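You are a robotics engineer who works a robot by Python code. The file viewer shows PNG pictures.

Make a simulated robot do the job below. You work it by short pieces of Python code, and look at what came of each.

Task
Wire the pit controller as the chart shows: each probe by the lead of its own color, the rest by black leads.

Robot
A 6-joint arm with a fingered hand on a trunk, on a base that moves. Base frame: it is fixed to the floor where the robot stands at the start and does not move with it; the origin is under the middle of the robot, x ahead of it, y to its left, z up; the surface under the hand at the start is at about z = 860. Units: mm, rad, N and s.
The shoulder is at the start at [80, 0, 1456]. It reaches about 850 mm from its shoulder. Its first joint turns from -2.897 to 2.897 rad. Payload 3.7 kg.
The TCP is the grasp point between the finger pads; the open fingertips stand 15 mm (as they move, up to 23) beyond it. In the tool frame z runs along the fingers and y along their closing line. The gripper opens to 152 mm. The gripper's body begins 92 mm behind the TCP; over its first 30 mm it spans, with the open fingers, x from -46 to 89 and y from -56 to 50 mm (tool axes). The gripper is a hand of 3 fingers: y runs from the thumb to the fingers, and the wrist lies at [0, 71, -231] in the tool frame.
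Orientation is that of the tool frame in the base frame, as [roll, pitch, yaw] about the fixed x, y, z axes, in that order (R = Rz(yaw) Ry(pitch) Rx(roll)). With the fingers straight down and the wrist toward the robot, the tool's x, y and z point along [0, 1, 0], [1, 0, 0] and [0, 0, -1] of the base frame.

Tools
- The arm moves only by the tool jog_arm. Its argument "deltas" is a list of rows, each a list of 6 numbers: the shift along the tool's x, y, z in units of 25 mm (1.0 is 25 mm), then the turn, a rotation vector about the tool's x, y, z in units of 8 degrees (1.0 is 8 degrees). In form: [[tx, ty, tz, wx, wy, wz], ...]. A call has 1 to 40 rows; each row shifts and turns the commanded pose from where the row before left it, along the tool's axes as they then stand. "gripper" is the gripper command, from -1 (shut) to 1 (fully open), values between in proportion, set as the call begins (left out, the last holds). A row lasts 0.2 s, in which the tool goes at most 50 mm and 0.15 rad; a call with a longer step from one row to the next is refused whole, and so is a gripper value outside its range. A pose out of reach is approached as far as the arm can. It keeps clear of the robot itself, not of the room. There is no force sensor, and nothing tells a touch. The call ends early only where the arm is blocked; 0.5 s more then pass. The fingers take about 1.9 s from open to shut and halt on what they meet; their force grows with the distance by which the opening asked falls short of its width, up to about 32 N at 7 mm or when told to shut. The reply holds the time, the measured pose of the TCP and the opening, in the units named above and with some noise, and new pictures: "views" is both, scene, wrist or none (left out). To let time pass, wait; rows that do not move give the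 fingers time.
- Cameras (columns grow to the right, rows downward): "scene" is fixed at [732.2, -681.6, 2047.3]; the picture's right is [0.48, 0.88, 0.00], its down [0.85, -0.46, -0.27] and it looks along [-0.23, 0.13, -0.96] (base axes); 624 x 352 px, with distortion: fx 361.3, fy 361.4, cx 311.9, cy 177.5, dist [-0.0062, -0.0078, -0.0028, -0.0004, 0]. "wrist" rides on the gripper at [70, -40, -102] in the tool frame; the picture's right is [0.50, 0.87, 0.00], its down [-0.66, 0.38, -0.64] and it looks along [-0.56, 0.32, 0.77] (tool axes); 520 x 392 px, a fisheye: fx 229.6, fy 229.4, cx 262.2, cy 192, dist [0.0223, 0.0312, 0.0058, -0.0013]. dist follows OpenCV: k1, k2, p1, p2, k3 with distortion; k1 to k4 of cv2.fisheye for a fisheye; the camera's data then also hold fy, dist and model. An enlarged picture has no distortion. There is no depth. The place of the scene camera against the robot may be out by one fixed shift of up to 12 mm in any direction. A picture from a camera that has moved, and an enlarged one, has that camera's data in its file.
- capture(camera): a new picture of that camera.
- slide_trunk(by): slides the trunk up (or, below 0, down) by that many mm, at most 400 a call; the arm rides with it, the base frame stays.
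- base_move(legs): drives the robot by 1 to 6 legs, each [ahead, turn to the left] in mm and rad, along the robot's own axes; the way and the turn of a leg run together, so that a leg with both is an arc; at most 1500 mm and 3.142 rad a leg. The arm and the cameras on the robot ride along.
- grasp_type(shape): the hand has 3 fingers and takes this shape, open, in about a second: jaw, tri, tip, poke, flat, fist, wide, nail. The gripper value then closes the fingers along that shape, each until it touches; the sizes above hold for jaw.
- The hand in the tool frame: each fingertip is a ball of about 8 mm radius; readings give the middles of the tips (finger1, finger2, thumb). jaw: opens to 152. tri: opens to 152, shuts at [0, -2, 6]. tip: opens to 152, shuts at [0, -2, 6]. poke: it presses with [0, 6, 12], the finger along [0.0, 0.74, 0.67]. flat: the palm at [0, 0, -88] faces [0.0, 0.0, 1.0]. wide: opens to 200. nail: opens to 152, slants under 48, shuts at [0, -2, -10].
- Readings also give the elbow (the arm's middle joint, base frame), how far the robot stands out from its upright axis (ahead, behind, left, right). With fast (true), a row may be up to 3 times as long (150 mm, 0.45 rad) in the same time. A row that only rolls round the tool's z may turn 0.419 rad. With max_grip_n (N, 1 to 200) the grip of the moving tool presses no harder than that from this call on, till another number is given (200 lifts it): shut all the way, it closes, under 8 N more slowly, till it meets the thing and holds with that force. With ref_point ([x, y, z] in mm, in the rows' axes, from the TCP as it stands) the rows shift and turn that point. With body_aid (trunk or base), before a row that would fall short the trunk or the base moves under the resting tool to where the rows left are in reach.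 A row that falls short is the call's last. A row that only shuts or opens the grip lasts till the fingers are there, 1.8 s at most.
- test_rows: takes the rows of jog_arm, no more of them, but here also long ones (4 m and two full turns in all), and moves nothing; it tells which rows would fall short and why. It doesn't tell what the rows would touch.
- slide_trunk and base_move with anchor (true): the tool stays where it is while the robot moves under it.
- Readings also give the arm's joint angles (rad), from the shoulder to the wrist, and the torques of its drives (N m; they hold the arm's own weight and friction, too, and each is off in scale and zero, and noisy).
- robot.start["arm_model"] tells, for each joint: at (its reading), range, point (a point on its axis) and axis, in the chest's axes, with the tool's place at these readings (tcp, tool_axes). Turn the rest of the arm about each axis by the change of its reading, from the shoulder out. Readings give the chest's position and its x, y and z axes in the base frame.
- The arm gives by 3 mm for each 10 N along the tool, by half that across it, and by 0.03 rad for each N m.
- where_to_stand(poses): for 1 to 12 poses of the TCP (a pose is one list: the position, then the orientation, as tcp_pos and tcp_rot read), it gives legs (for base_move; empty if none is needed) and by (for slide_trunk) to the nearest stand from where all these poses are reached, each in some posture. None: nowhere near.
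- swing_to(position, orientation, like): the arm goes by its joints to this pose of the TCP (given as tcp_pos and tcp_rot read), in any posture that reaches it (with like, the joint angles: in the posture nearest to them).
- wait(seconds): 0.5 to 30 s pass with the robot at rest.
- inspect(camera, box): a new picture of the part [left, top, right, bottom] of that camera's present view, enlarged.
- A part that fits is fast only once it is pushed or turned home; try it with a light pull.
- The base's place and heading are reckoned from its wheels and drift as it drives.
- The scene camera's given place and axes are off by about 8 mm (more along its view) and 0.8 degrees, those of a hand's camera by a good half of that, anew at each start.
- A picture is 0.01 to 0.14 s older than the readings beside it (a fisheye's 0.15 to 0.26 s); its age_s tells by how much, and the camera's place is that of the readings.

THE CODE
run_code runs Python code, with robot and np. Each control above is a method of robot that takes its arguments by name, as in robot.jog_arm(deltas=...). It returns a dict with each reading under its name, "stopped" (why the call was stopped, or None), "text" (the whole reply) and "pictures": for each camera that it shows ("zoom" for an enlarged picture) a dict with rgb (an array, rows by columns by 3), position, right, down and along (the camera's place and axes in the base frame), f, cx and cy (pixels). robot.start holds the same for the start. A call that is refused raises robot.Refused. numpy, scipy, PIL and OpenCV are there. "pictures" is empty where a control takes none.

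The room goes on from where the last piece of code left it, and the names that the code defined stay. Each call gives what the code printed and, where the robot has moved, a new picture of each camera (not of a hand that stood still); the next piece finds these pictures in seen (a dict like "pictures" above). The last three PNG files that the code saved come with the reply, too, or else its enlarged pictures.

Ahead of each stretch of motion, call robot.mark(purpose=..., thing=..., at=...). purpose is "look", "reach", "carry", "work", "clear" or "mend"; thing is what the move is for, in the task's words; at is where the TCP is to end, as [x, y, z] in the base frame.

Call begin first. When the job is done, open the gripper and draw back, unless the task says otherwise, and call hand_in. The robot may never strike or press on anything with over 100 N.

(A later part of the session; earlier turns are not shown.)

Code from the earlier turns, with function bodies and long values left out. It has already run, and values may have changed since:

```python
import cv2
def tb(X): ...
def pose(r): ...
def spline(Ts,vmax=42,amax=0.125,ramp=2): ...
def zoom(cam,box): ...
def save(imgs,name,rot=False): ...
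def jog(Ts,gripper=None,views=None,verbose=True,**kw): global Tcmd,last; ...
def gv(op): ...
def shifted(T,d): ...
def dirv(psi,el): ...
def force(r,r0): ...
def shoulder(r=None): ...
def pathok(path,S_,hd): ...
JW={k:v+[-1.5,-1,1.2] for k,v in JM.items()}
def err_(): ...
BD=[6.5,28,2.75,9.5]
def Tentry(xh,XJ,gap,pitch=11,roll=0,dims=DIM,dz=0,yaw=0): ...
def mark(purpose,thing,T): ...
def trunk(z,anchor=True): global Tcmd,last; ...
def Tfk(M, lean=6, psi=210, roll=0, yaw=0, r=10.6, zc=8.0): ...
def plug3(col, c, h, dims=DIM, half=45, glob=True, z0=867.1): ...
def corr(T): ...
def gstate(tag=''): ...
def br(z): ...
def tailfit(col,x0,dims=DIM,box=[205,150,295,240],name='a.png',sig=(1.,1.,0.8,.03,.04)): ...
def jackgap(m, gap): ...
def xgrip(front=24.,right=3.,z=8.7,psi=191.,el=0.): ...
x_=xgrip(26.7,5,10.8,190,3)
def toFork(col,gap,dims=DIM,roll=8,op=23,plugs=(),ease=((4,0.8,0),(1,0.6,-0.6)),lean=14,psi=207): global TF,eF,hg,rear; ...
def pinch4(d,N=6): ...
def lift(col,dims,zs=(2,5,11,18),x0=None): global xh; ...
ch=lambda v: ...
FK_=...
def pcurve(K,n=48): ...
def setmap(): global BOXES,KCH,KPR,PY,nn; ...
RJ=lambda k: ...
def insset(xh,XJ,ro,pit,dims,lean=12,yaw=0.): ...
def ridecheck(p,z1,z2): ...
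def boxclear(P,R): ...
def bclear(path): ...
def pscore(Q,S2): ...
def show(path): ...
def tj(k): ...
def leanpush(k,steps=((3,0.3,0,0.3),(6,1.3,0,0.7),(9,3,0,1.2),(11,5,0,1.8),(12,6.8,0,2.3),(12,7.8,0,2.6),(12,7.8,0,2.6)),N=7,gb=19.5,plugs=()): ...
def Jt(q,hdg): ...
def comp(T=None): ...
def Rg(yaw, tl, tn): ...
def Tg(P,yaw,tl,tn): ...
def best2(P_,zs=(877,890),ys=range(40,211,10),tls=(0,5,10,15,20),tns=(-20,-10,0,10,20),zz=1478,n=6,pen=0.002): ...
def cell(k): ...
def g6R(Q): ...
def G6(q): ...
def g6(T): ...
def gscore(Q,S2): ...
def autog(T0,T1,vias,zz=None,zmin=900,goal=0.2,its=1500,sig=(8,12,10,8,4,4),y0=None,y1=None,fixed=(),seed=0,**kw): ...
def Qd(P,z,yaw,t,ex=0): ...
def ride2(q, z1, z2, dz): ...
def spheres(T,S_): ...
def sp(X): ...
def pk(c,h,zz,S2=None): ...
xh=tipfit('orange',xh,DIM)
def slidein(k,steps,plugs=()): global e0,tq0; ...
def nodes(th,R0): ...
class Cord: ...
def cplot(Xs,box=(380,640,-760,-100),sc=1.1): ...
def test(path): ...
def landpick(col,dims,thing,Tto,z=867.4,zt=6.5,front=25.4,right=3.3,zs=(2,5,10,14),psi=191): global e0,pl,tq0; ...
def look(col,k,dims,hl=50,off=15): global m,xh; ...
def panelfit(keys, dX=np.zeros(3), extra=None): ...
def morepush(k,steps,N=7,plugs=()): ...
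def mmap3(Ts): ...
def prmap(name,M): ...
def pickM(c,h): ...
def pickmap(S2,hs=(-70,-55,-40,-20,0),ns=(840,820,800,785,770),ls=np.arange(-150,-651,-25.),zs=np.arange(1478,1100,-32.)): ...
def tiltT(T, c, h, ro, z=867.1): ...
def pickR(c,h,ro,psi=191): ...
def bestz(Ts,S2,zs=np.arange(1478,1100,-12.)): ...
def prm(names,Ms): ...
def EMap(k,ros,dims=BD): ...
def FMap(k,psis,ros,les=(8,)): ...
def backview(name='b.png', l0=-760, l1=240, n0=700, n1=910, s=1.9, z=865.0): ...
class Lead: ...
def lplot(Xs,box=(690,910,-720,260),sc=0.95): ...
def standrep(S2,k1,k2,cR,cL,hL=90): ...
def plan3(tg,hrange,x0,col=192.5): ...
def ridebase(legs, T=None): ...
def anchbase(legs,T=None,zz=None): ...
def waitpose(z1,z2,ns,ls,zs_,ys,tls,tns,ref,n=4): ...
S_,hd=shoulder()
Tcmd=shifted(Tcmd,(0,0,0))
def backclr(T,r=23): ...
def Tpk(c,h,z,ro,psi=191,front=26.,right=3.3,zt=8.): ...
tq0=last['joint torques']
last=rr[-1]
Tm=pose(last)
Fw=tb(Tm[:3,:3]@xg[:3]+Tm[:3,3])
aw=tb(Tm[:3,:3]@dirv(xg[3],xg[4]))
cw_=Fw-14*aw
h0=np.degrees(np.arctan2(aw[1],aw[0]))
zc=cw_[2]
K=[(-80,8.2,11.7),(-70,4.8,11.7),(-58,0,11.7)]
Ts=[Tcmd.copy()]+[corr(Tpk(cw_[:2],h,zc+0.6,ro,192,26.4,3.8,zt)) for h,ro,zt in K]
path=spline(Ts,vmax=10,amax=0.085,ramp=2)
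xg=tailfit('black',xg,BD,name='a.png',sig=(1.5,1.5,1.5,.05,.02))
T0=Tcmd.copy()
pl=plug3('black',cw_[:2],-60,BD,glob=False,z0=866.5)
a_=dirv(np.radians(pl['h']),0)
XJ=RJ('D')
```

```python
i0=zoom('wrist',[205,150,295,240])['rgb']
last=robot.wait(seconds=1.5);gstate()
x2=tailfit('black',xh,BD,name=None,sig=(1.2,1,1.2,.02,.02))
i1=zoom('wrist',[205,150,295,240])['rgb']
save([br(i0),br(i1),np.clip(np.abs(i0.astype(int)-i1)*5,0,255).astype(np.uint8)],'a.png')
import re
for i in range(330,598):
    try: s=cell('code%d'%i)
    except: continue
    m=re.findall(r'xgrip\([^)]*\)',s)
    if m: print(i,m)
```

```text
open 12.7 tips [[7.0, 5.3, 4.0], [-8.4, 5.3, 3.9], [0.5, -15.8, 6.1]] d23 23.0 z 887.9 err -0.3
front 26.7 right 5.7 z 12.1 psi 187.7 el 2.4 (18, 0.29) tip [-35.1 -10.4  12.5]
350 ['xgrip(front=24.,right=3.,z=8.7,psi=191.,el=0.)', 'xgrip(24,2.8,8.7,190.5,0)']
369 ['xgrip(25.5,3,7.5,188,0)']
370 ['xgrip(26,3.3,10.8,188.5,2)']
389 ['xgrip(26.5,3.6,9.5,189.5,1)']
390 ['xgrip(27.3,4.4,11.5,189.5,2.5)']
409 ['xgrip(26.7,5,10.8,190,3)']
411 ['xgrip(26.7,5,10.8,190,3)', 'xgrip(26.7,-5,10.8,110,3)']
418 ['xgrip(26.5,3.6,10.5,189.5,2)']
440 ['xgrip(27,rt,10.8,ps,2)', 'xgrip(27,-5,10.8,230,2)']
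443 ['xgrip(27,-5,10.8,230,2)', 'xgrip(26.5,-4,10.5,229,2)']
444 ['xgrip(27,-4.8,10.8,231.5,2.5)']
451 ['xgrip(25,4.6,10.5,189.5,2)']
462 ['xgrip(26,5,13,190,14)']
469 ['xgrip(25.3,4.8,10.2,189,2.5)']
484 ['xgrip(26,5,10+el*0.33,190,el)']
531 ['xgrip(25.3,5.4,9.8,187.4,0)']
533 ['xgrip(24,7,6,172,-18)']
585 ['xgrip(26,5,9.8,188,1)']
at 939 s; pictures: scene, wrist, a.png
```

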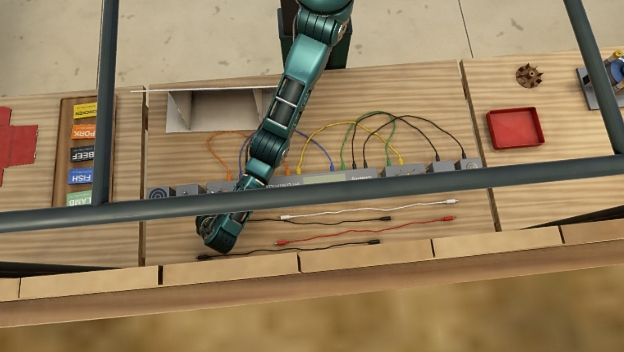

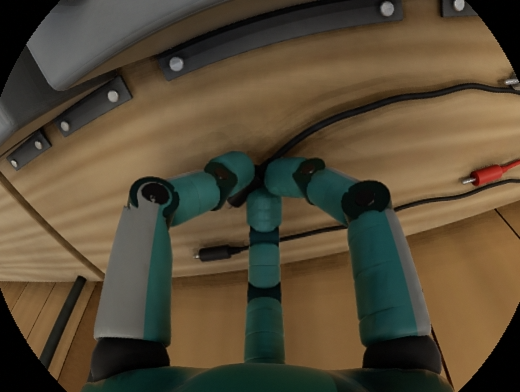

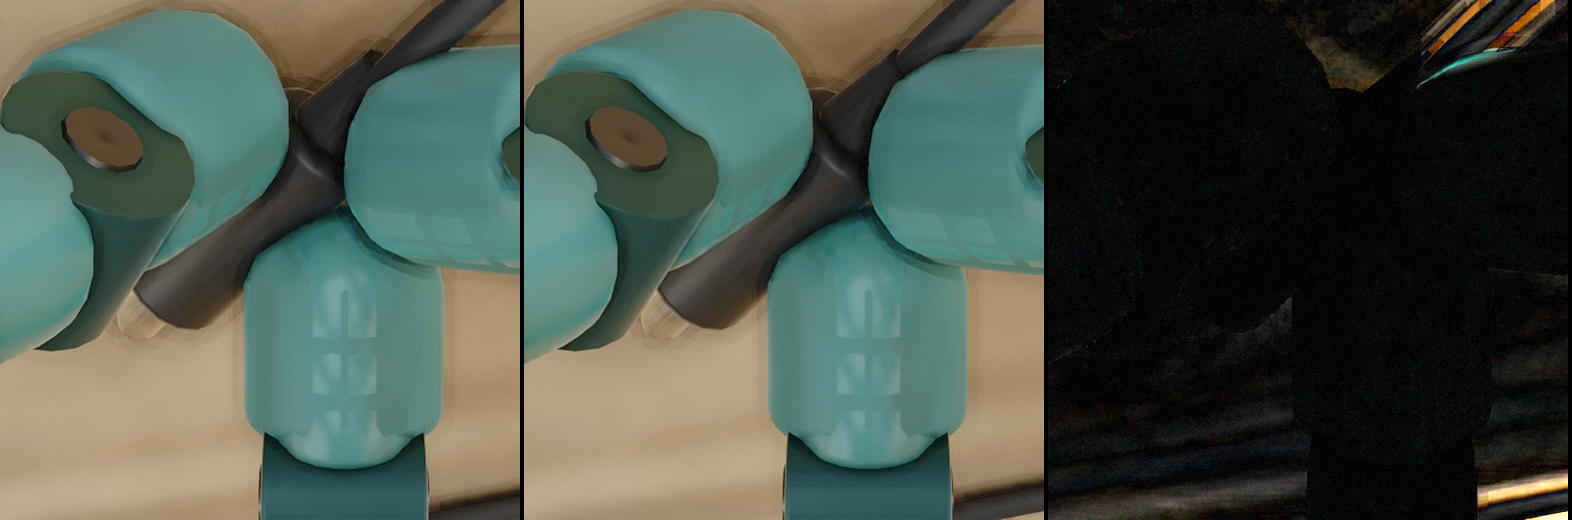

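```python
xh=np.array(xh);XJ=RJ('D')+[0,0,1];print({k:RJ(k).round(1).tolist() for k in JW})
for zz in(1303,1330,1365,1400,1440):
    S2=np.r_[S_[:2],zz]
    print(zz,'entry',[(ro,round(float(pathok(insset(xh,XJ,ro,4.5,BD),S2,hd)[0].min()),2)) for ro in(8,12,16,20)],'fork',[((psi,ro),round(float(pathok([Tfk(XJ+[-g_,0,0],10,psi,ro,PY,r=12.3) for g_ in(52,32,22)],S2,hd)[0].min()),2)) for psi,ro in((205,0),(205,8),(202,8),(205,14))])
```

```text
{'A': [625.5, -112.6, 900.3], 'P': [625.5, -149.7, 900.3], 'j1': [625.5, -186.7, 900.3], 'j2': [625.5, -223.8, 900.3], 'j3': [625.4, -260.9, 900.3], 'j4': [625.4, -298.0, 900.3], 'j5': [625.4, -335.1, 900.3], 'j6': [625.4, -372.2, 900.3], 'D': [625.4, -409.3, 900.3], 'F': [625.4, -446.4, 900.3], 'red': [625.6, 46.7, 900.3], 'yellow': [625.5, 6.5, 900.3], 'green': [625.5, -33.6, 900.3], 'blue': [625.3, -524.7, 900.3], 'orange': [625.3, -564.8, 900.3], 'white': [625.3, -604.9, 900.3], 'Abox': [625.6, 222.7, 900.3], 'Pbox': [625.6, 132.1, 900.3], 'Dbox': [625.3, -690.9, 900.3], 'Fbox': [625.2, -781.4, 900.3]}
1303 entry [(8, 0.04), (12, -0.01), (16, -0.05), (20, -0.08)] fork [((205, 0), -0.01), ((205, 8), 0.03), ((202, 8), 0.04), ((205, 14), 0.08)]
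1330 entry [(8, 0.13), (12, 0.11), (16, 0.07), (20, 0.03)] fork [((205, 0), 0.07), ((205, 8), 0.1), ((202, 8), 0.11), ((205, 14), 0.15)]
1365 entry [(8, 0.21), (12, 0.24), (16, 0.21), (20, 0.18)] fork [((205, 0), 0.13), ((205, 8), 0.2), ((202, 8), 0.2), ((205, 14), 0.24)]
1400 entry [(8, 0.17), (12, 0.2), (16, 0.23), (20, 0.27)] fork [((205, 0), 0.09), ((205, 8), 0.16), ((202, 8), 0.16), ((205, 14), 0.22)]
1440 entry [(8, 0.14), (12, 0.18), (16, 0.21), (20, 0.24)] fork [((205, 0), 0.07), ((205, 8), 0.13), ((202, 8), 0.14), ((205, 14), 0.19)]
at 939 s; pictures: none, as the robot has not moved
```

```python
RO=12;PL=(RJ('j6')[1],)
Tp=corr(Tentry(xh,XJ,9,4.5,RO,BD,yaw=0.3));print(g6(Tp).round(1),g6(Tcmd).round(1))
Tup=shifted(Tcmd,(0,0,62));Tpre=shifted(Tp,(-12,0,6))
pathA=autog(Tup,Tpre,[[755,-505,968,152,6,0],[690,-435,982,178,6,3],[600,-415,975,188,4,8],[573,-410,935,188,4,11]],zz=1365,goal=0.2,its=1500,vmax=26,ramp=2)
Q=np.array([g6(T) for T in pathA]);print(Q.round(0).tolist());print(bclear(pathA).round(0))
# clearance of the plug's pin over the boxes
tips=np.array([tb(T[:3,:3]@(xh[:3]+dirv(*xh[3:5])*9.5)+T[:3,3]) for T in pathA]);print(tips.round(0).tolist())
```

```text
[ 580.5 -406.4  910.4  188.1    6.5   12. ] [ 776.2 -594.1  888.2  133.8    0.     0.1]
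vias [[752.0, -520.0, 962.0, 166.0, 0.0, -1.0], [674.0, -435.0, 964.0, 187.0, 7.0, -3.0], [613.0, -450.0, 965.0, 187.0, 12.0, 3.0], [563.0, -417.0, 923.0, 188.0, 7.0, 12.0]] ends [0.2 0.2] min 0.19 222222222222222222222222222222222222222222222222222212222222
[[776.0, -590.0, 951.0, 136.0, 0.0, 0.0], [775.0, -581.0, 953.0, 141.0, 0.0, -0.0], [771.0, -567.0, 956.0, 147.0, 0.0, -0.0], [766.0, -551.0, 958.0, 154.0, 0.0, -1.0], [758.0, -534.0, 960.0, 161.0, 0.0, -1.0], [749.0, -514.0, 962.0, 167.0, 0.0, -1.0], [737.0, -492.0, 963.0, 173.0, 1.0, -2.0], [724.0, -472.0, 963.0, 178.0, 2.0, -2.0], [708.0, -453.0, 964.0, 183.0, 3.0, -3.0], [689.0, -438.0, 964.0, 186.0, 5.0, -3.0], [665.0, -436.0, 965.0, 187.0, 8.0, -3.0], [642.0, -443.0, 965.0, 187.0, 10.0, -1.0], [618.0, -450.0, 965.0, 187.0, 12.0, 2.0], [595.0, -447.0, 960.0, 187.0, 11.0, 6.0], [577.0, -438.0, 946.0, 188.0, 9.0, 9.0], [565.0, -425.0, 930.0, 188.0, 7.0, 11.0], [564.0, -413.0, 920.0, 188.0, 7.0, 12.0], [569.0, -406.0, 916.0, 188.0, 7.0, 12.0]]
[10. 10.  9.  9.  9.  5.  3.  8. 12. 11. 11. 10. 15. 15.  2. 12. 12.  8.]
[[794.0, -622.0, 939.0], [795.0, -611.0, 941.0], [795.0, -595.0, 944.0], [792.0, -576.0, 947.0], [788.0, -556.0, 949.0], [780.0, -532.0, 950.0], [771.0, -507.0, 952.0], [759.0, -484.0, 953.0], [744.0, -463.0, 954.0], [725.0, -446.0, 956.0], [702.0, -442.0, 958.0], [679.0, -450.0, 960.0], [656.0, -456.0, 961.0], [633.0, -453.0, 954.0], [615.0, -443.0, 939.0], [602.0, -429.0, 922.0], [601.0, -417.0, 911.0], [605.0, -410.0, 908.0]]
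at 939 s; pictures: none, as the robot has not moved
```

```python
def viapath(T0,T1,V,zz=None,**kw):
    S2=shoulder()[0].copy();S2[2]=S2[2] if zz is None else zz
    K=np.r_[[g6(T0)],np.array(V,float),[g6(T1)]];Q,L=pcurve(K,60);s=gscore(Q,S2);print(''.join(ch(v) for v in s),'min %.2f'%s.min())
    Ts=[G6(q) for q in Q];Ts[0]=T0.copy();Ts[-1]=T1.copy();p=spline(Ts,**kw);m_,cc,cp,cw,q,j=pathok(p,S2,hd)
    print('box',bclear(p).round(0).astype(int).tolist(),'margin %.2f chart %.0f probes %.0f wall %.0f'%(m_.min(),cc.min(),cp.min(),cw.min()));return p
def pintips(p,x,dims): return np.array([tb(T[:3,:3]@(x[:3]+dirv(*x[3:5])*dims[3])+T[:3,3]) for T in p])
pathA=viapath(Tup,Tp,[[755,-520,968,160,5,-1],[690,-440,976,182,9,0],[610,-420,976,187,10,5],[566,-412,945,188,8,10],[567,-407,918,188,6.5,12]],zz=1365,vmax=26,ramp=2)
print(pintips(pathA,xh,BD).round(0).tolist())
```

```text
222111111111111111111111111111111111111111111111111111112220 min 0.08
box [10, 8, 7, 4, 1, 5, 14, 23, 19, 17, 23, 25, 23, 13, 10, 4, -4] margin 0.12 chart 18 probes 17 wall 30
[[794.0, -620.0, 940.0], [794.0, -606.0, 944.0], [793.0, -585.0, 950.0], [789.0, -561.0, 956.0], [783.0, -536.0, 960.0], [773.0, -510.0, 964.0], [760.0, -485.0, 967.0], [744.0, -464.0, 969.0], [723.0, -448.0, 970.0], [699.0, -438.0, 970.0], [674.0, -432.0, 970.0], [649.0, -426.0, 970.0], [625.0, -422.0, 962.0], [605.0, -418.0, 945.0], [603.0, -413.0, 919.0], [609.0, -411.0, 904.0], [617.0, -410.0, 902.0]]
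at 939 s; pictures: none, as the robot has not moved
```

```python
for V in([[770,-520,962,156,4,-1],[725,-435,974,178,8,0]],[[772,-510,960,158,5,-2],[725,-425,972,180,8,-1]],[[768,-515,958,162,2,-2],[722,-430,970,182,7,-1]]):
    pathA=viapath(Tup,Tp,V+[[615,-412,976,187,10,5],[566,-410,945,188,8,10],[567,-407,918,188,6.5,12]],zz=1365,vmax=26,ramp=2)
print(FK_.round(0).tolist())
```

```text
222111111111111111111111111111111111111111111111111111112220 min 0.08
box [10, 9, 7, 3, 4, 9, 18, 29, 22, 22, 23, 23, 25, 21, 12, 10, 4, -4] margin 0.10 chart 19 probes 19 wall 30
222111111111111111111111111111111111111111111111111111112220 min 0.08
box [9, 8, 4, 1, 4, 11, 21, 32, 21, 21, 22, 23, 25, 22, 13, 10, 4, -4] margin 0.10 chart 19 probes 17 wall 30
222222111122222222222111111111111111111111111111111111112220 min 0.08
box [10, 9, 9, 7, 5, 5, 9, 18, 25, 19, 20, 22, 23, 25, 21, 12, 10, 4, -4] margin 0.10 chart 19 probes 21 wall 28
[[17.0, 10.0, 6.0, 8.0], [27.0, 15.0, -14.0, 10.0], [37.0, 21.0, -29.0, 11.0], [47.0, 27.0, -43.0, 11.0], [42.0, 24.0, -65.0, 11.0], [38.0, 22.0, -88.0, 11.0], [-17.0, 10.0, 6.0, 8.0], [-27.0, 15.0, -14.0, 10.0], [-37.0, 21.0, -29.0, 11.0], [-47.0, 27.0, -43.0, 11.0], [-42.0, 24.0, -65.0, 11.0], [-38.0, 22.0, -88.0, 11.0], [-0.0, -20.0, 6.0, 8.0], [-0.0, -31.0, -14.0, 10.0], [-0.0, -43.0, -29.0, 11.0], [-0.0, -54.0, -43.0, 11.0], [-0.0, -49.0, -65.0, 11.0], [-0.0, -44.0, -88.0, 11.0], [72.0, -42.0, -112.0, 26.0], [-36.0, -10.0, 8.0, 7.0]]
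at 939 s; pictures: none, as the robot has not moved
```

```python
trunk(1365,anchor=False);S_,hd=shoulder();print(err_(),g6(Tcmd).round(1))
pathA=viapath(Tcmd,Tp,[[768,-515,958,162,2,-2],[722,-430,970,182,7,-1],[615,-412,976,187,10,5],[566,-410,945,188,8,10],[567,-407,918,188,6.5,12]],vmax=24,ramp=2)
test(pathA);jog(pathA,gripper=gv(7.5),max_grip_n=7);gstate()
look('black','D',BD)
```

```text
trunk [ 350.3 -244.6 1363.2] stopped None tool moved [-0.4 -0.5 61.2]
[-1.5  0.6 -0.6] [ 776.2 -594.1  949.7  133.8    0.     0.1]
222111111111111111111111111111111111111111111000011111112220 min 0.08
box [10, 9, 9, 7, 5, 5, 8, 16, 25, 19, 20, 21, 22, 24, 26, 18, 12, 10, 3, -4] margin 0.09 chart 19 probes 21 wall 28
every row is in reach | fingertips at the last pose, as now bent (base frame): [[366.0, -595.0, 906.0], [383.0, -599.0, 909.0], [369.0, -616.0, 902.0]]
stopped None | tcp(t) [ 579.7 -405.9  910. ] err(t) [-0.9  0.6 -0.4] roterr deg [-0.1 -0.1 -0.1] open 12.7 t 945.2
 open 12.7 tips [[7.5, 5.1, 2.9], [-8.4, 5.3, 3.9], [0.5, -15.8, 6.1]] d23 23.0 z 910.0 err -0.4
front 26.7 right 6.1 z 11.9 psi 186.0 el 1.6 (16, 0.24) tip [-35.3  -9.9  12.1]
front [-25.9  -8.9  11.9] psi 186.0 el 1.6 tip [-35.3  -9.9  12.1] (17, 0.21)
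jack [ 622.4 -411.   902. ] (25, 16, 0.23) tip-jack [-5.3  2.  -0.7] plug yaw 0.9 pitch 5.3
[ 579.7 -405.9  910. ] [-0.9  0.6 -0.4]
at 946 s; pictures: scene, wrist, a.png, b.png
```

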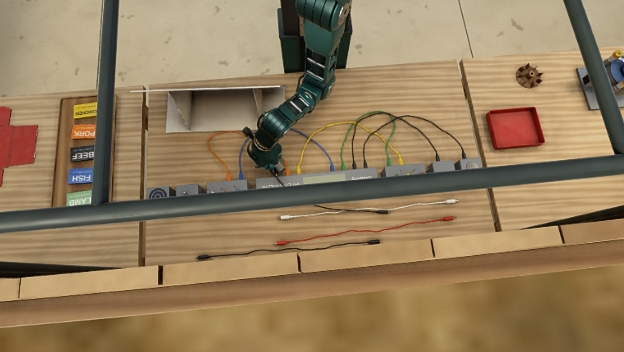

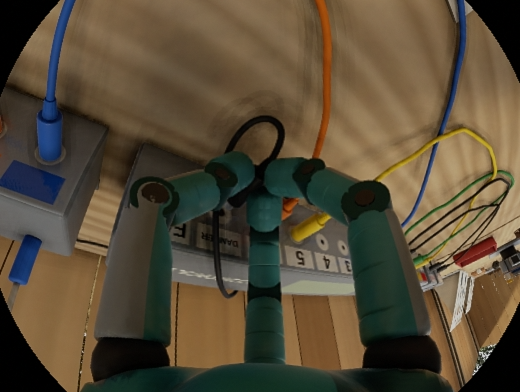

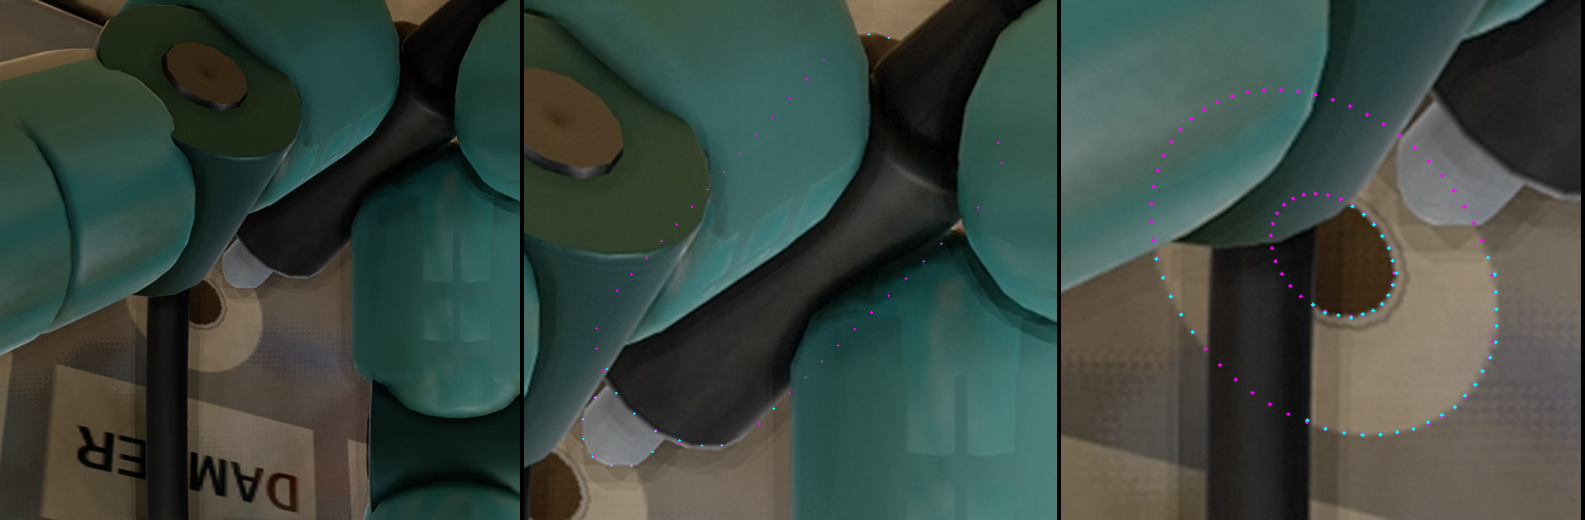

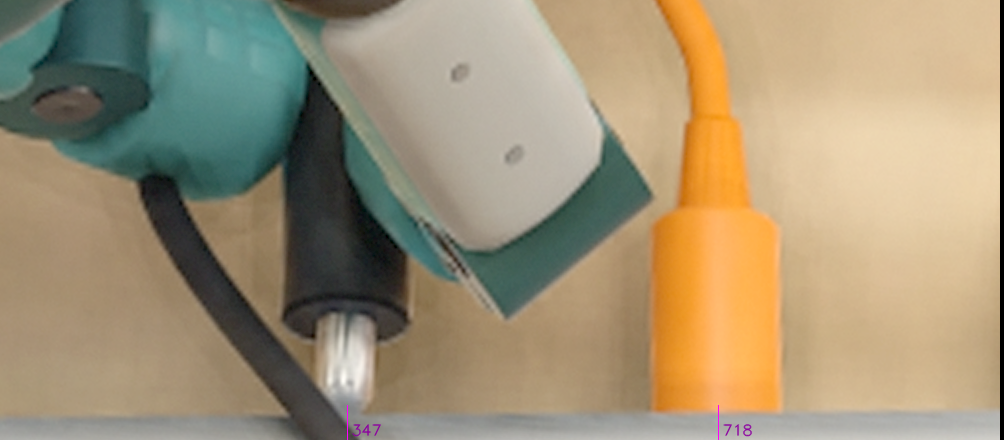

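```python
XJ=jackgap(m,9.0)
print(XJ-RJ('D'))
mark('work','black lead plug in the DAMPER jack',Tentry(xh,XJ,-9.5,4,RO,BD))
jog([corr(Tentry(xh,XJ,g,4.5,RO,BD,yaw=0.3)) for g in(6.5,4.5,3.4)],verbose=False)
look('black','D',BD)
```

```text
ray [ 0.7  0.4 -0.6] jack [ 626.2 -409.   899.2] tip-jack [-9.  -0.1  2.1]
[ 0.8  0.4 -1.1]
front 26.4 right 5.6 z 11.5 psi 187.3 el 1.5 (16, 0.21) tip [-34.9 -10.1  11.7]
front [-25.5  -8.9  11.5] psi 187.3 el 1.5 tip [-34.9 -10.1  11.7] (17, 0.35)
jack [ 623.2 -410.4  902.3] (26, 19, 0.38) tip-jack [-1.4  1.1 -2.2] plug yaw -1.8 pitch 3.8
[ 584.9 -404.9  909.3] [-1.4  0.5  0.4]
at 947 s; pictures: scene, wrist, a.png, b.png
```

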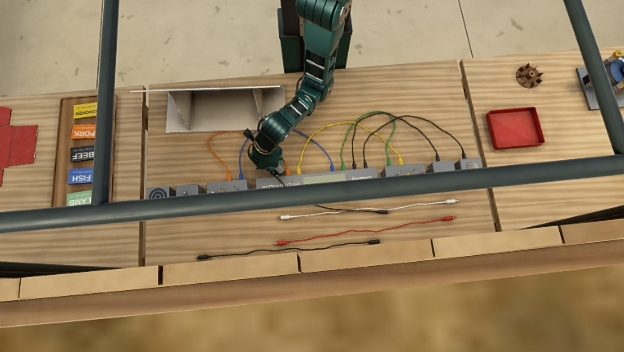

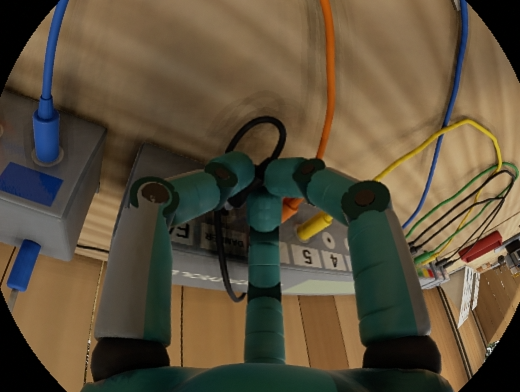

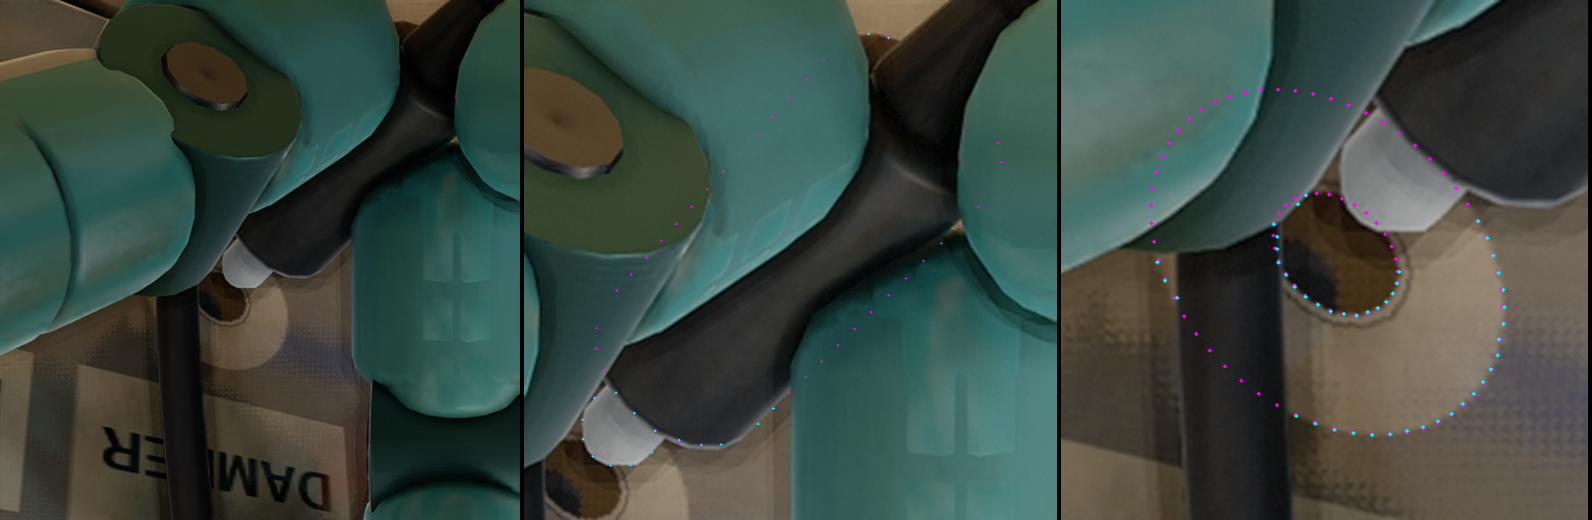

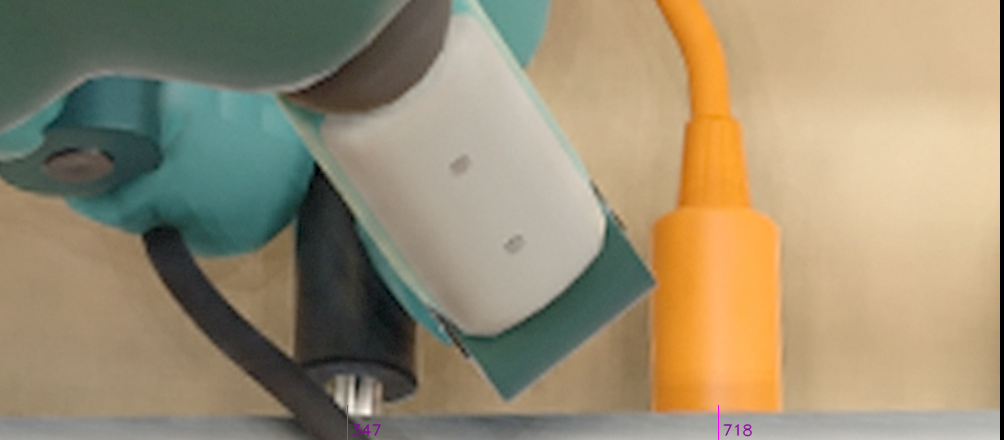

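```python
XJ=jackgap(m,2.8)
slidein('D',((0.5,-0.7,1.0),(1.8,-0.7,1.1),(3.4,-0.7,1.1),(5.0,-0.7,1.2),(6.5,-0.7,1.4)),PL)
```

```text
ray [ 0.7  0.4 -0.6] jack [ 624.5 -409.6  901.2] tip-jack [-2.8  0.3 -1.1]
rows 5 margin 0.22 at 4 chart 35 probes 72 wall 272 jump 0.00 q end [0.58, -0.04, -0.0, 2.25, -0.32, -1.78, -2.35]
F [ 5.6 -0.6  1.2] err [-2.3  0.7 -0.9] [-0.1 32.7 12.2]
 open 12.5 tips [[7.5, 5.1, 2.9], [-8.0, 4.4, 4.1], [0.5, -15.8, 6.1]] d23 22.0 z 909.8 err -0.5
at 948 s; pictures: scene, wrist, a.png
```

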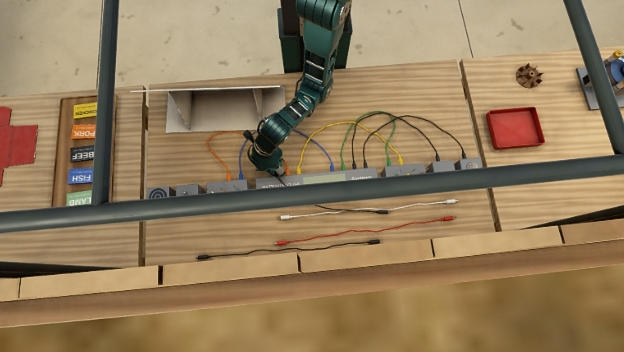

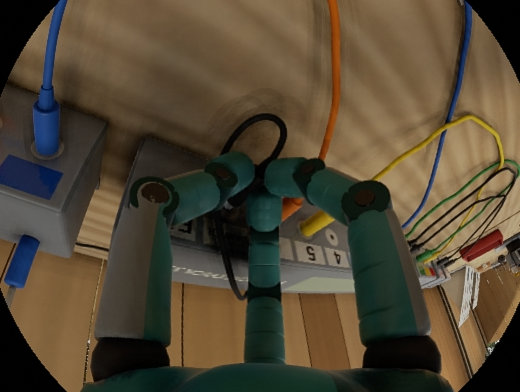

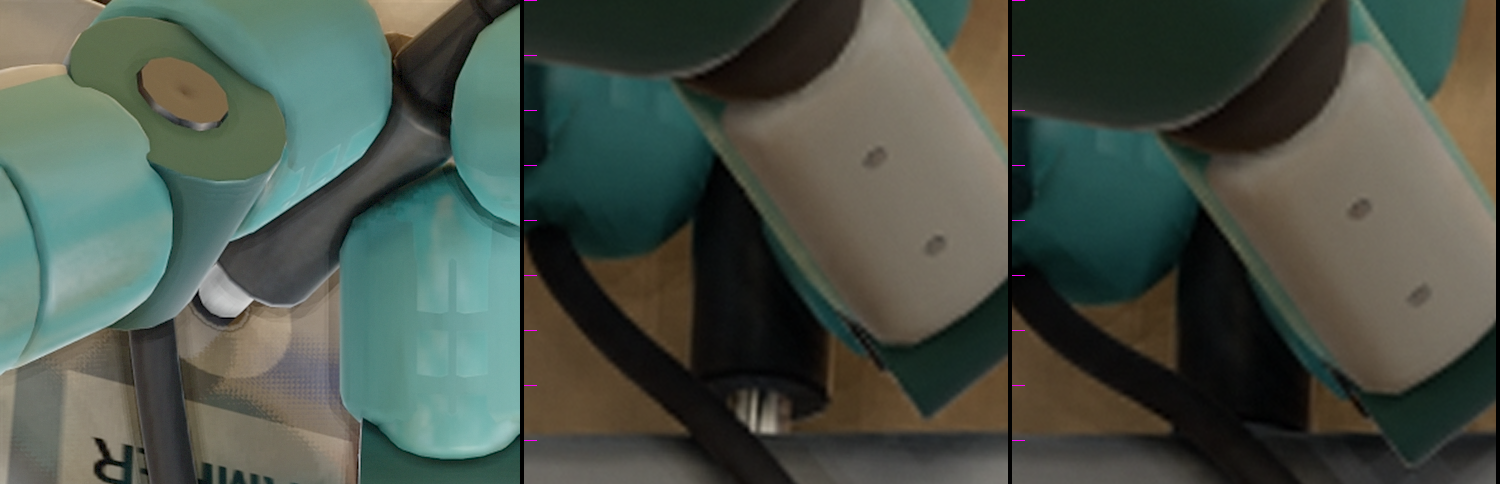

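```python
m0=m;xh0=xh.copy()
look('black','D',BD)
i1=br(zoom('wrist',[218,196,242,220]))
save([i1],'c.png')
```

```text
front 25.6 right 6.1 z 11.0 psi 187.4 el 3.4 (16, 0.28) tip [-34.  -10.6  11.5]
front [-24.6  -9.4  11. ] psi 187.4 el 3.4 tip [-34.  -10.6  11.5] (16, 0.24)
jack [ 621.5 -411.4  902.7] (22, 2, 0.26) tip-jack [ 3.6  1.7 -2.3] plug yaw -1.4 pitch 1.8
[ 589.2 -404.9  909.8] [-3.7  1.2 -0.5]
at 948 s; pictures: a.png, b.png, c.png
```

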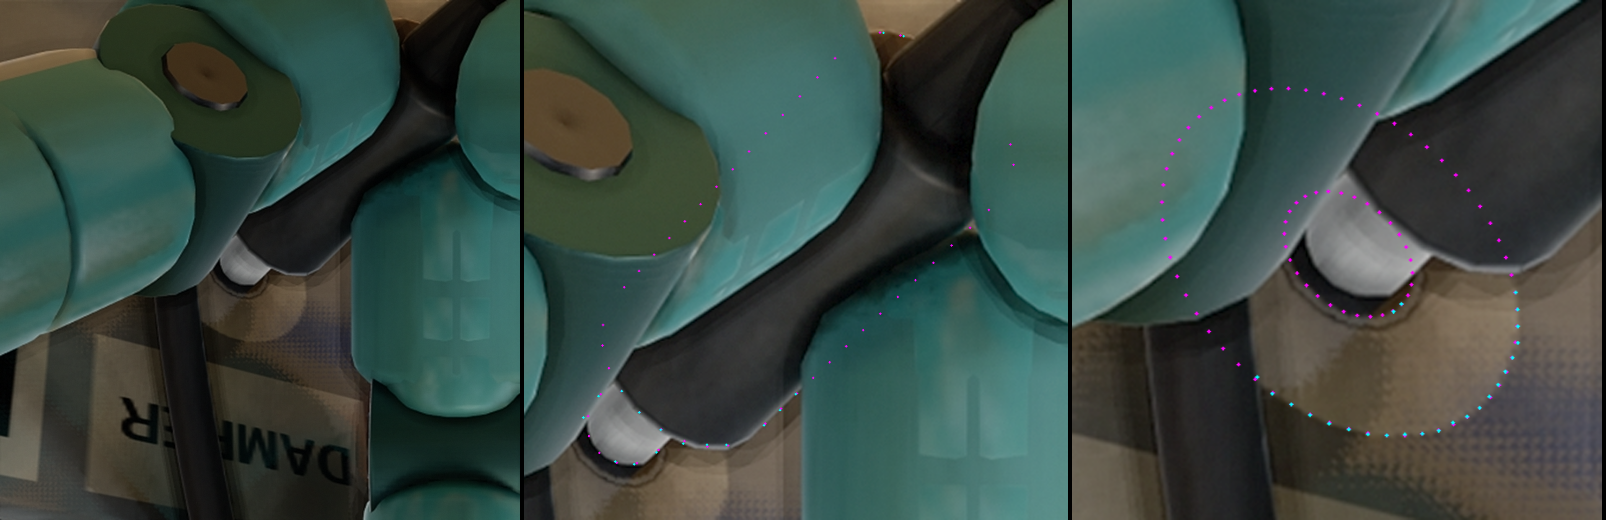

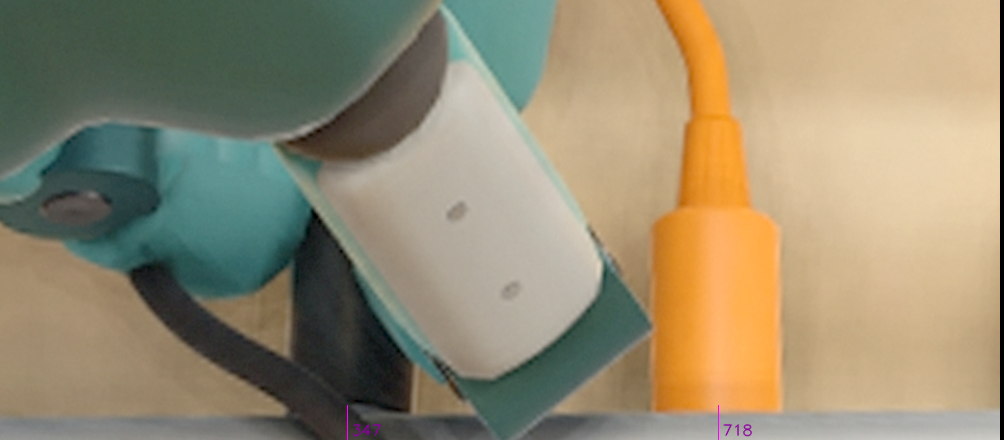

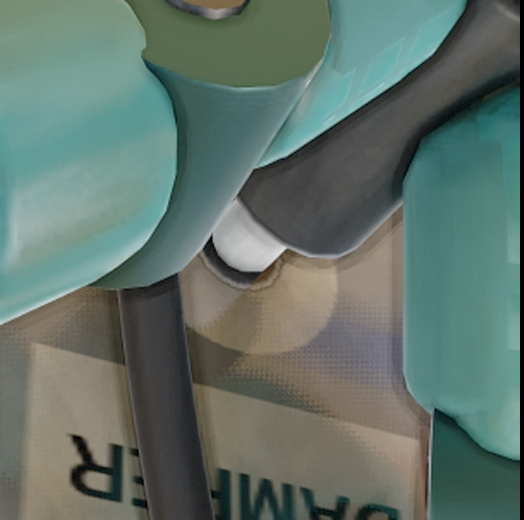

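```python
morepush('D',((-1.6,-0.3,0.3),(-1.6,-0.9,0.9),(-0.6,-0.9,1.0),(0.6,-0.9,1.1),(0.6,-0.9,1.1)),plugs=PL)
save([br(zoom('wrist',[218,196,242,220]))],'c.png')
```

```text
F [ 5.7 -1.2  0.2] err [-0.4  0.8 -2.4] [-2.5 32.2 12.9]
 open 12.4 tips [[7.5, 5.1, 2.9], [-8.0, 4.9, 5.1], [0.5, -15.8, 6.1]] d23 22.4 z 909.4 err -2.0
at 949 s; pictures: scene, wrist, a.png, c.png
```

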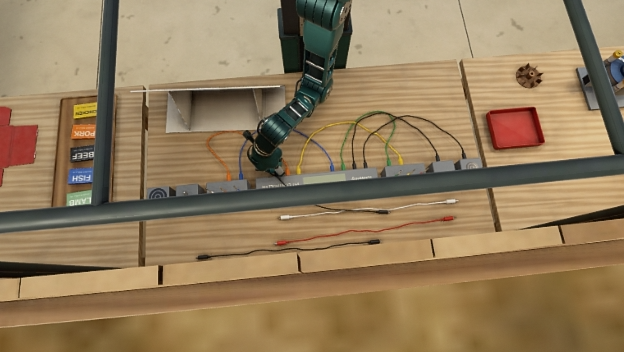

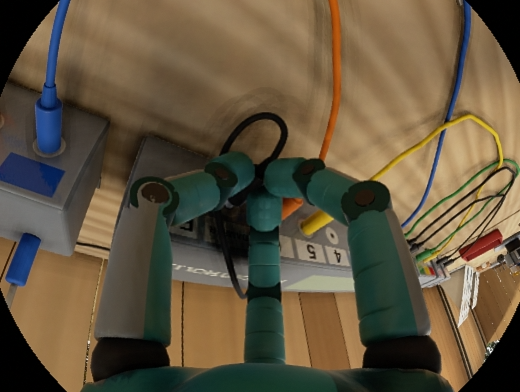

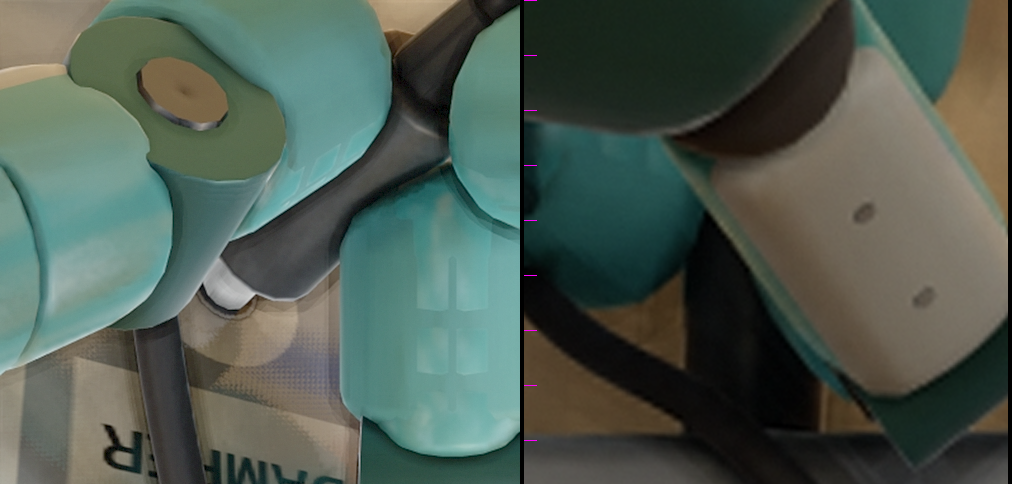

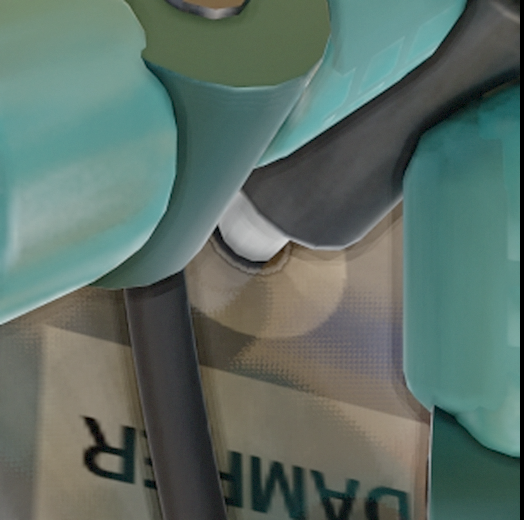

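```python
def mouth(cx=250,cy=240,h=70,s=4,im=None):
    im=br(zoom('wrist',[218,196,242,220])) if im is None else im
    return cv2.resize(im[cy-h:cy+h,cx-h:cx+h],None,fx=s,fy=s,interpolation=cv2.INTER_CUBIC)
i2=np.mean([br(zoom('wrist',[218,196,242,220])) for _ in range(4)],0).astype(np.uint8)
look('black','D',BD)
save([mouth(im=i1),mouth(im=i2)],'c.png')
```

```text
front 26.1 right 5.4 z 12.1 psi 188.4 el 2.5 (16, 0.25) tip [-34.4 -10.5  12.6]
front [-25.   -9.1  12.1] psi 188.4 el 2.5 tip [-34.4 -10.5  12.6] (16, 0.24)
jack [ 623.6 -411.5  900.9] (23, 2, 0.27) tip-jack [ 4.4  1.3 -1.9] plug yaw -2.6 pitch 2.4
[ 591.7 -405.6  909.4] [-1.8  1.3 -2. ]
at 949 s; pictures: a.png, b.png, c.png
```

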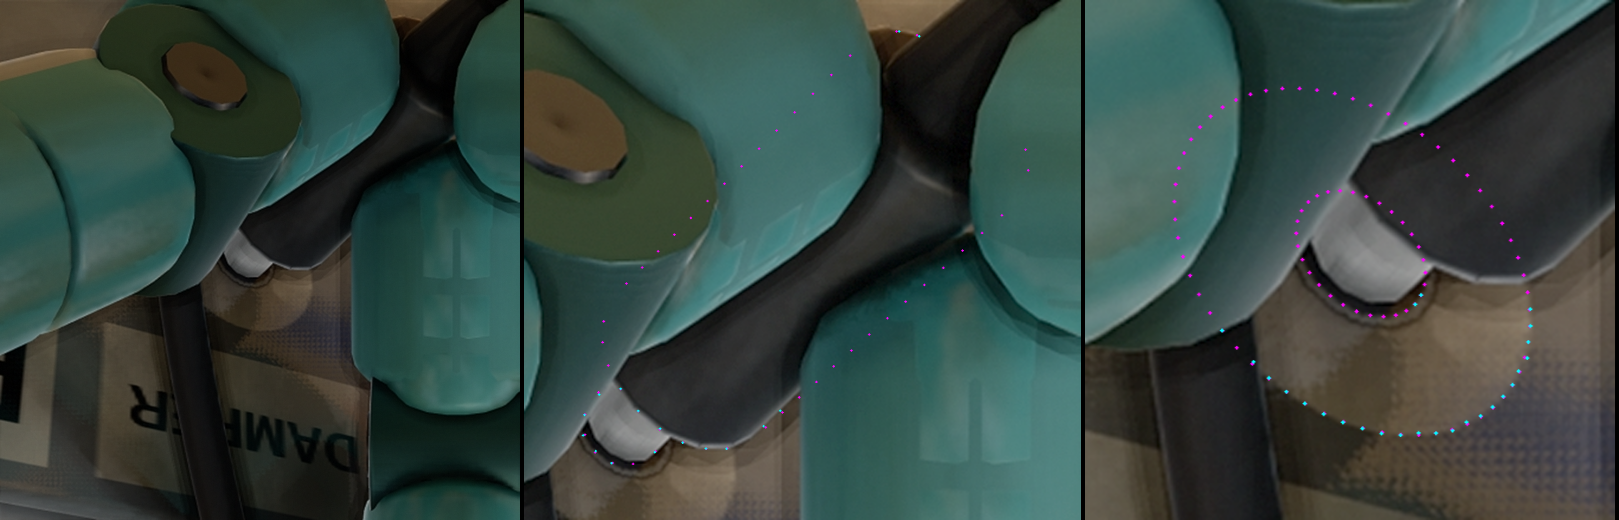

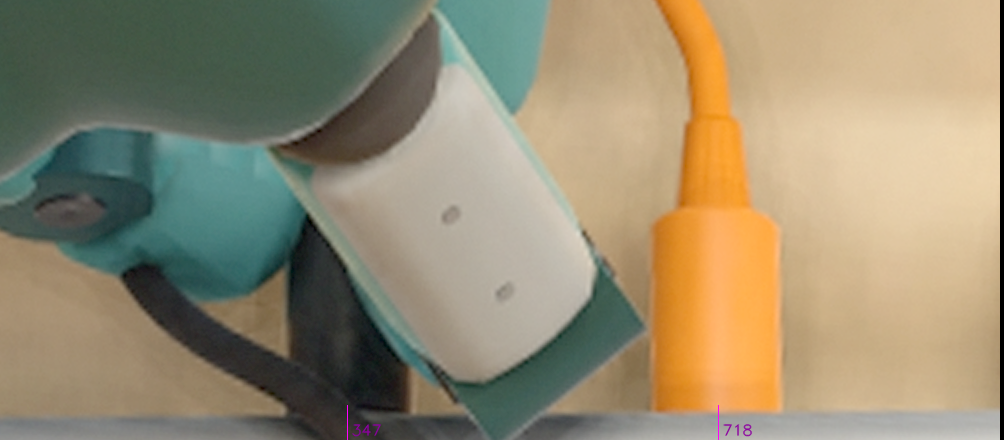

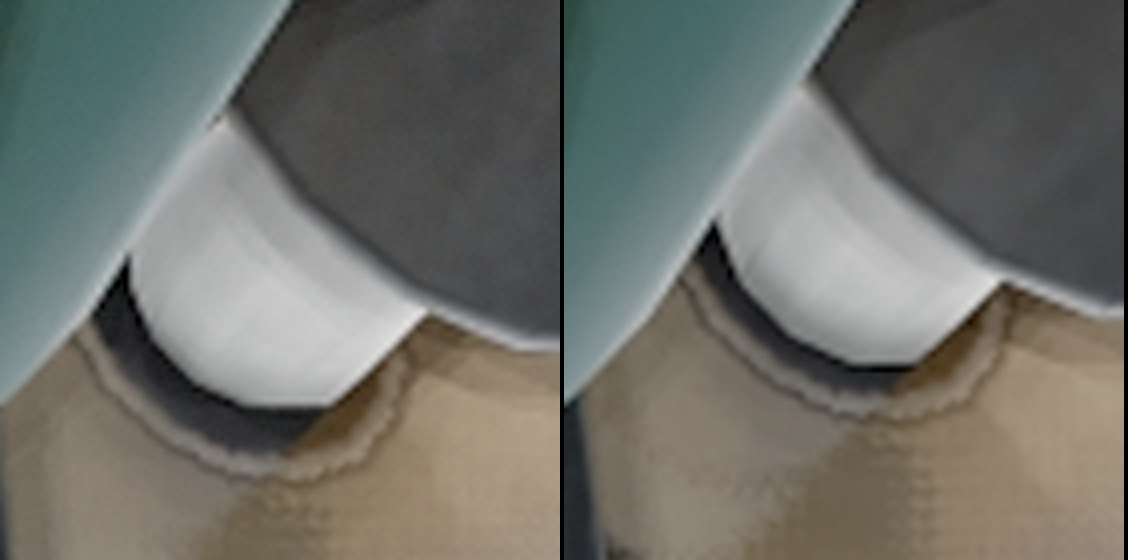

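```python
xh=xgrip(26.1,5.6,11.8,187.8,2.5)
leanpush('D',steps=((3,0.3,0,0),(6,1.0,0,0.1),(9,2.3,0,0.4),(11,4,0,0.8),(11,5.4,0,1.2),(11,5.4,0,1.2)),N=8,gb=20.5,plugs=PL)
```

```text
rows 6 margin 0.26 at 3 chart 22 probes 75 wall 278 jump 0.05 q end [0.67, -0.14, -0.0, 2.31, -0.19, -1.6, -2.28]
F [ 8.5 -2.2  3.5] err [-3.7  1.8 -1.1] [ 3.9 33.9 12.4]
 open 12.1 tips [[7.8, 4.0, 3.0], [-8.8, 4.9, 4.5], [0.5, -15.8, 6.1]] d23 22.7 z 910.5 err -0.7
at 950 s; pictures: scene, wrist, a.png
```

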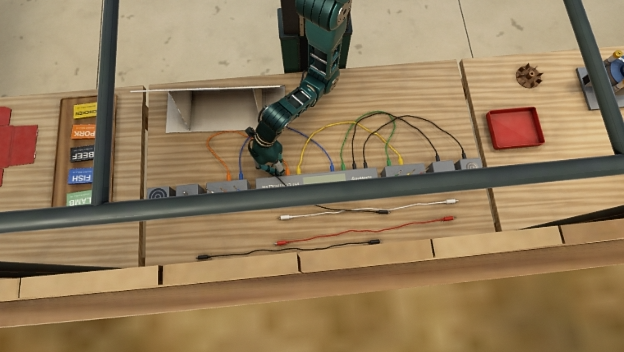

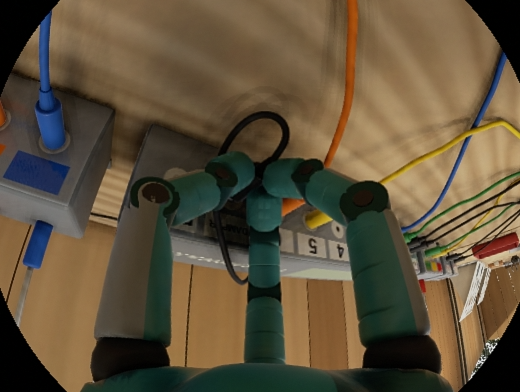

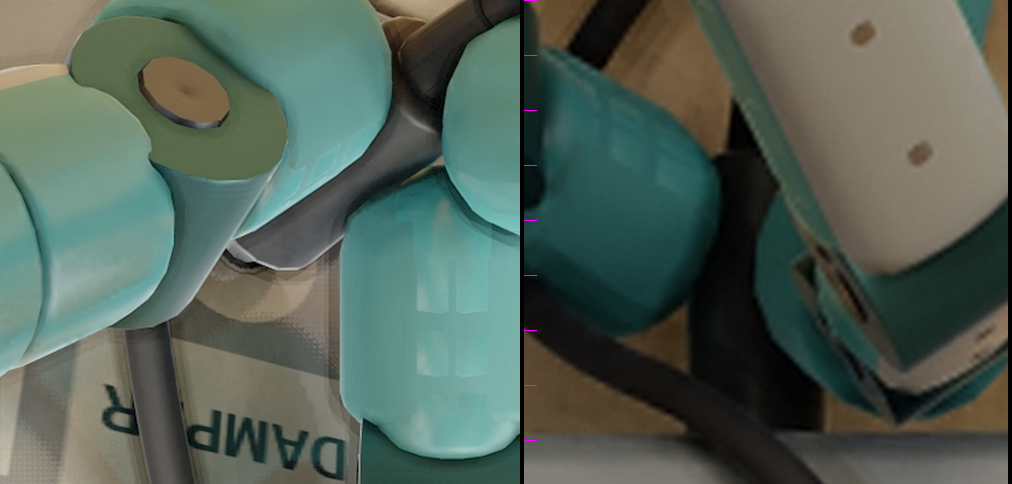

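```python
morepush('D',((1.2,0.1,0.5),(2.4,0.2,0.9),(3.2,0.2,1.2),(3.2,0.2,1.2)),N=9,plugs=PL)
```

```text
F [12.1 -2.1  0.7] err [-5.3  1.6 -2.3] [ 2.3 33.9 12.3]
 open 11.5 tips [[7.8, 4.0, 3.0], [-7.8, 5.3, 4.7], [0.6, -15.8, 6.8]] d23 22.8 z 910.5 err -1.9
at 951 s; pictures: scene, wrist, a.png
```

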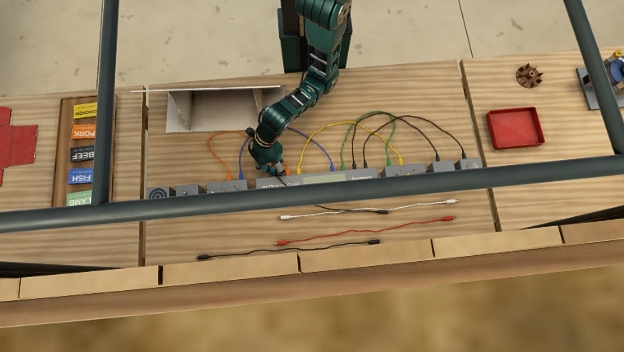

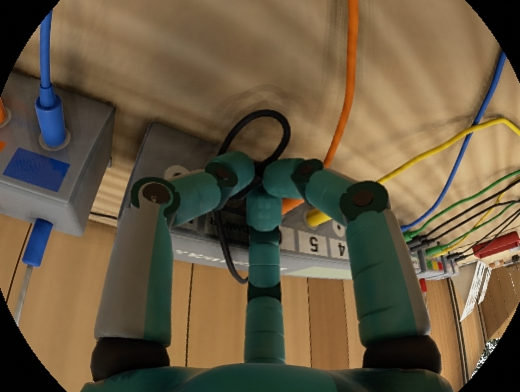

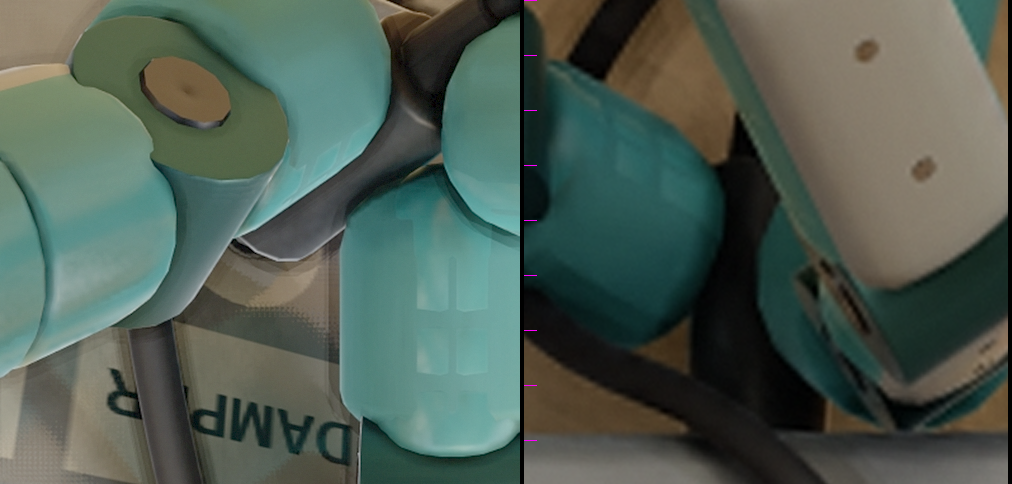

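```python
XJ=np.array([624.6,-409.6,900.8])
toFork('black',4.1,BD,roll=8,op=24,plugs=PL,ease=((2,0,0),(1,0,0)),lean=10,psi=205)
save([tj('D')],'b.png');print((comp()*100).round(0))
```

```text
rows 8 margin 0.21 at 6 chart 12 probes 86 wall 283 jump 0.10 q end [0.73, -0.2, -0.0, 2.35, -0.07, -1.47, -2.69]
[[-4.  -3.   0.4  6.8 12.6 17.9 22.6 24.6]
 [33.2 33.2 33.4 33.4 32.9 32.  30.7 29.9]
 [ 8.7  8.4  8.5  7.8  7.1  8.5 11.2 12.6]]
stopped None | tcp(t) [ 570.7 -411.1  906.5] err(t) [ 0.2  0.  -0.2] roterr deg [-0.3  0.2  0.1] open 23.6 t 954.3
hole [ 625.1 -409.6  899.6] gap 6.1 yaw 0.8 pitch 1.8 rear [ 591.  -410.1  898.5] (21, 0.27)
pair vs rear face: axial -9.3 left -0.6 up 2.0 pair [ 581.6 -410.8  900.2]
[ 624.6 -409.6  900.8] [ 581.8 -410.8  902.4]
[[ 52. -12.  18.]
 [-12.  50. -11.]
 [ 18. -11.   7.]]
at 954 s; pictures: scene, wrist, a.png, b.png
```

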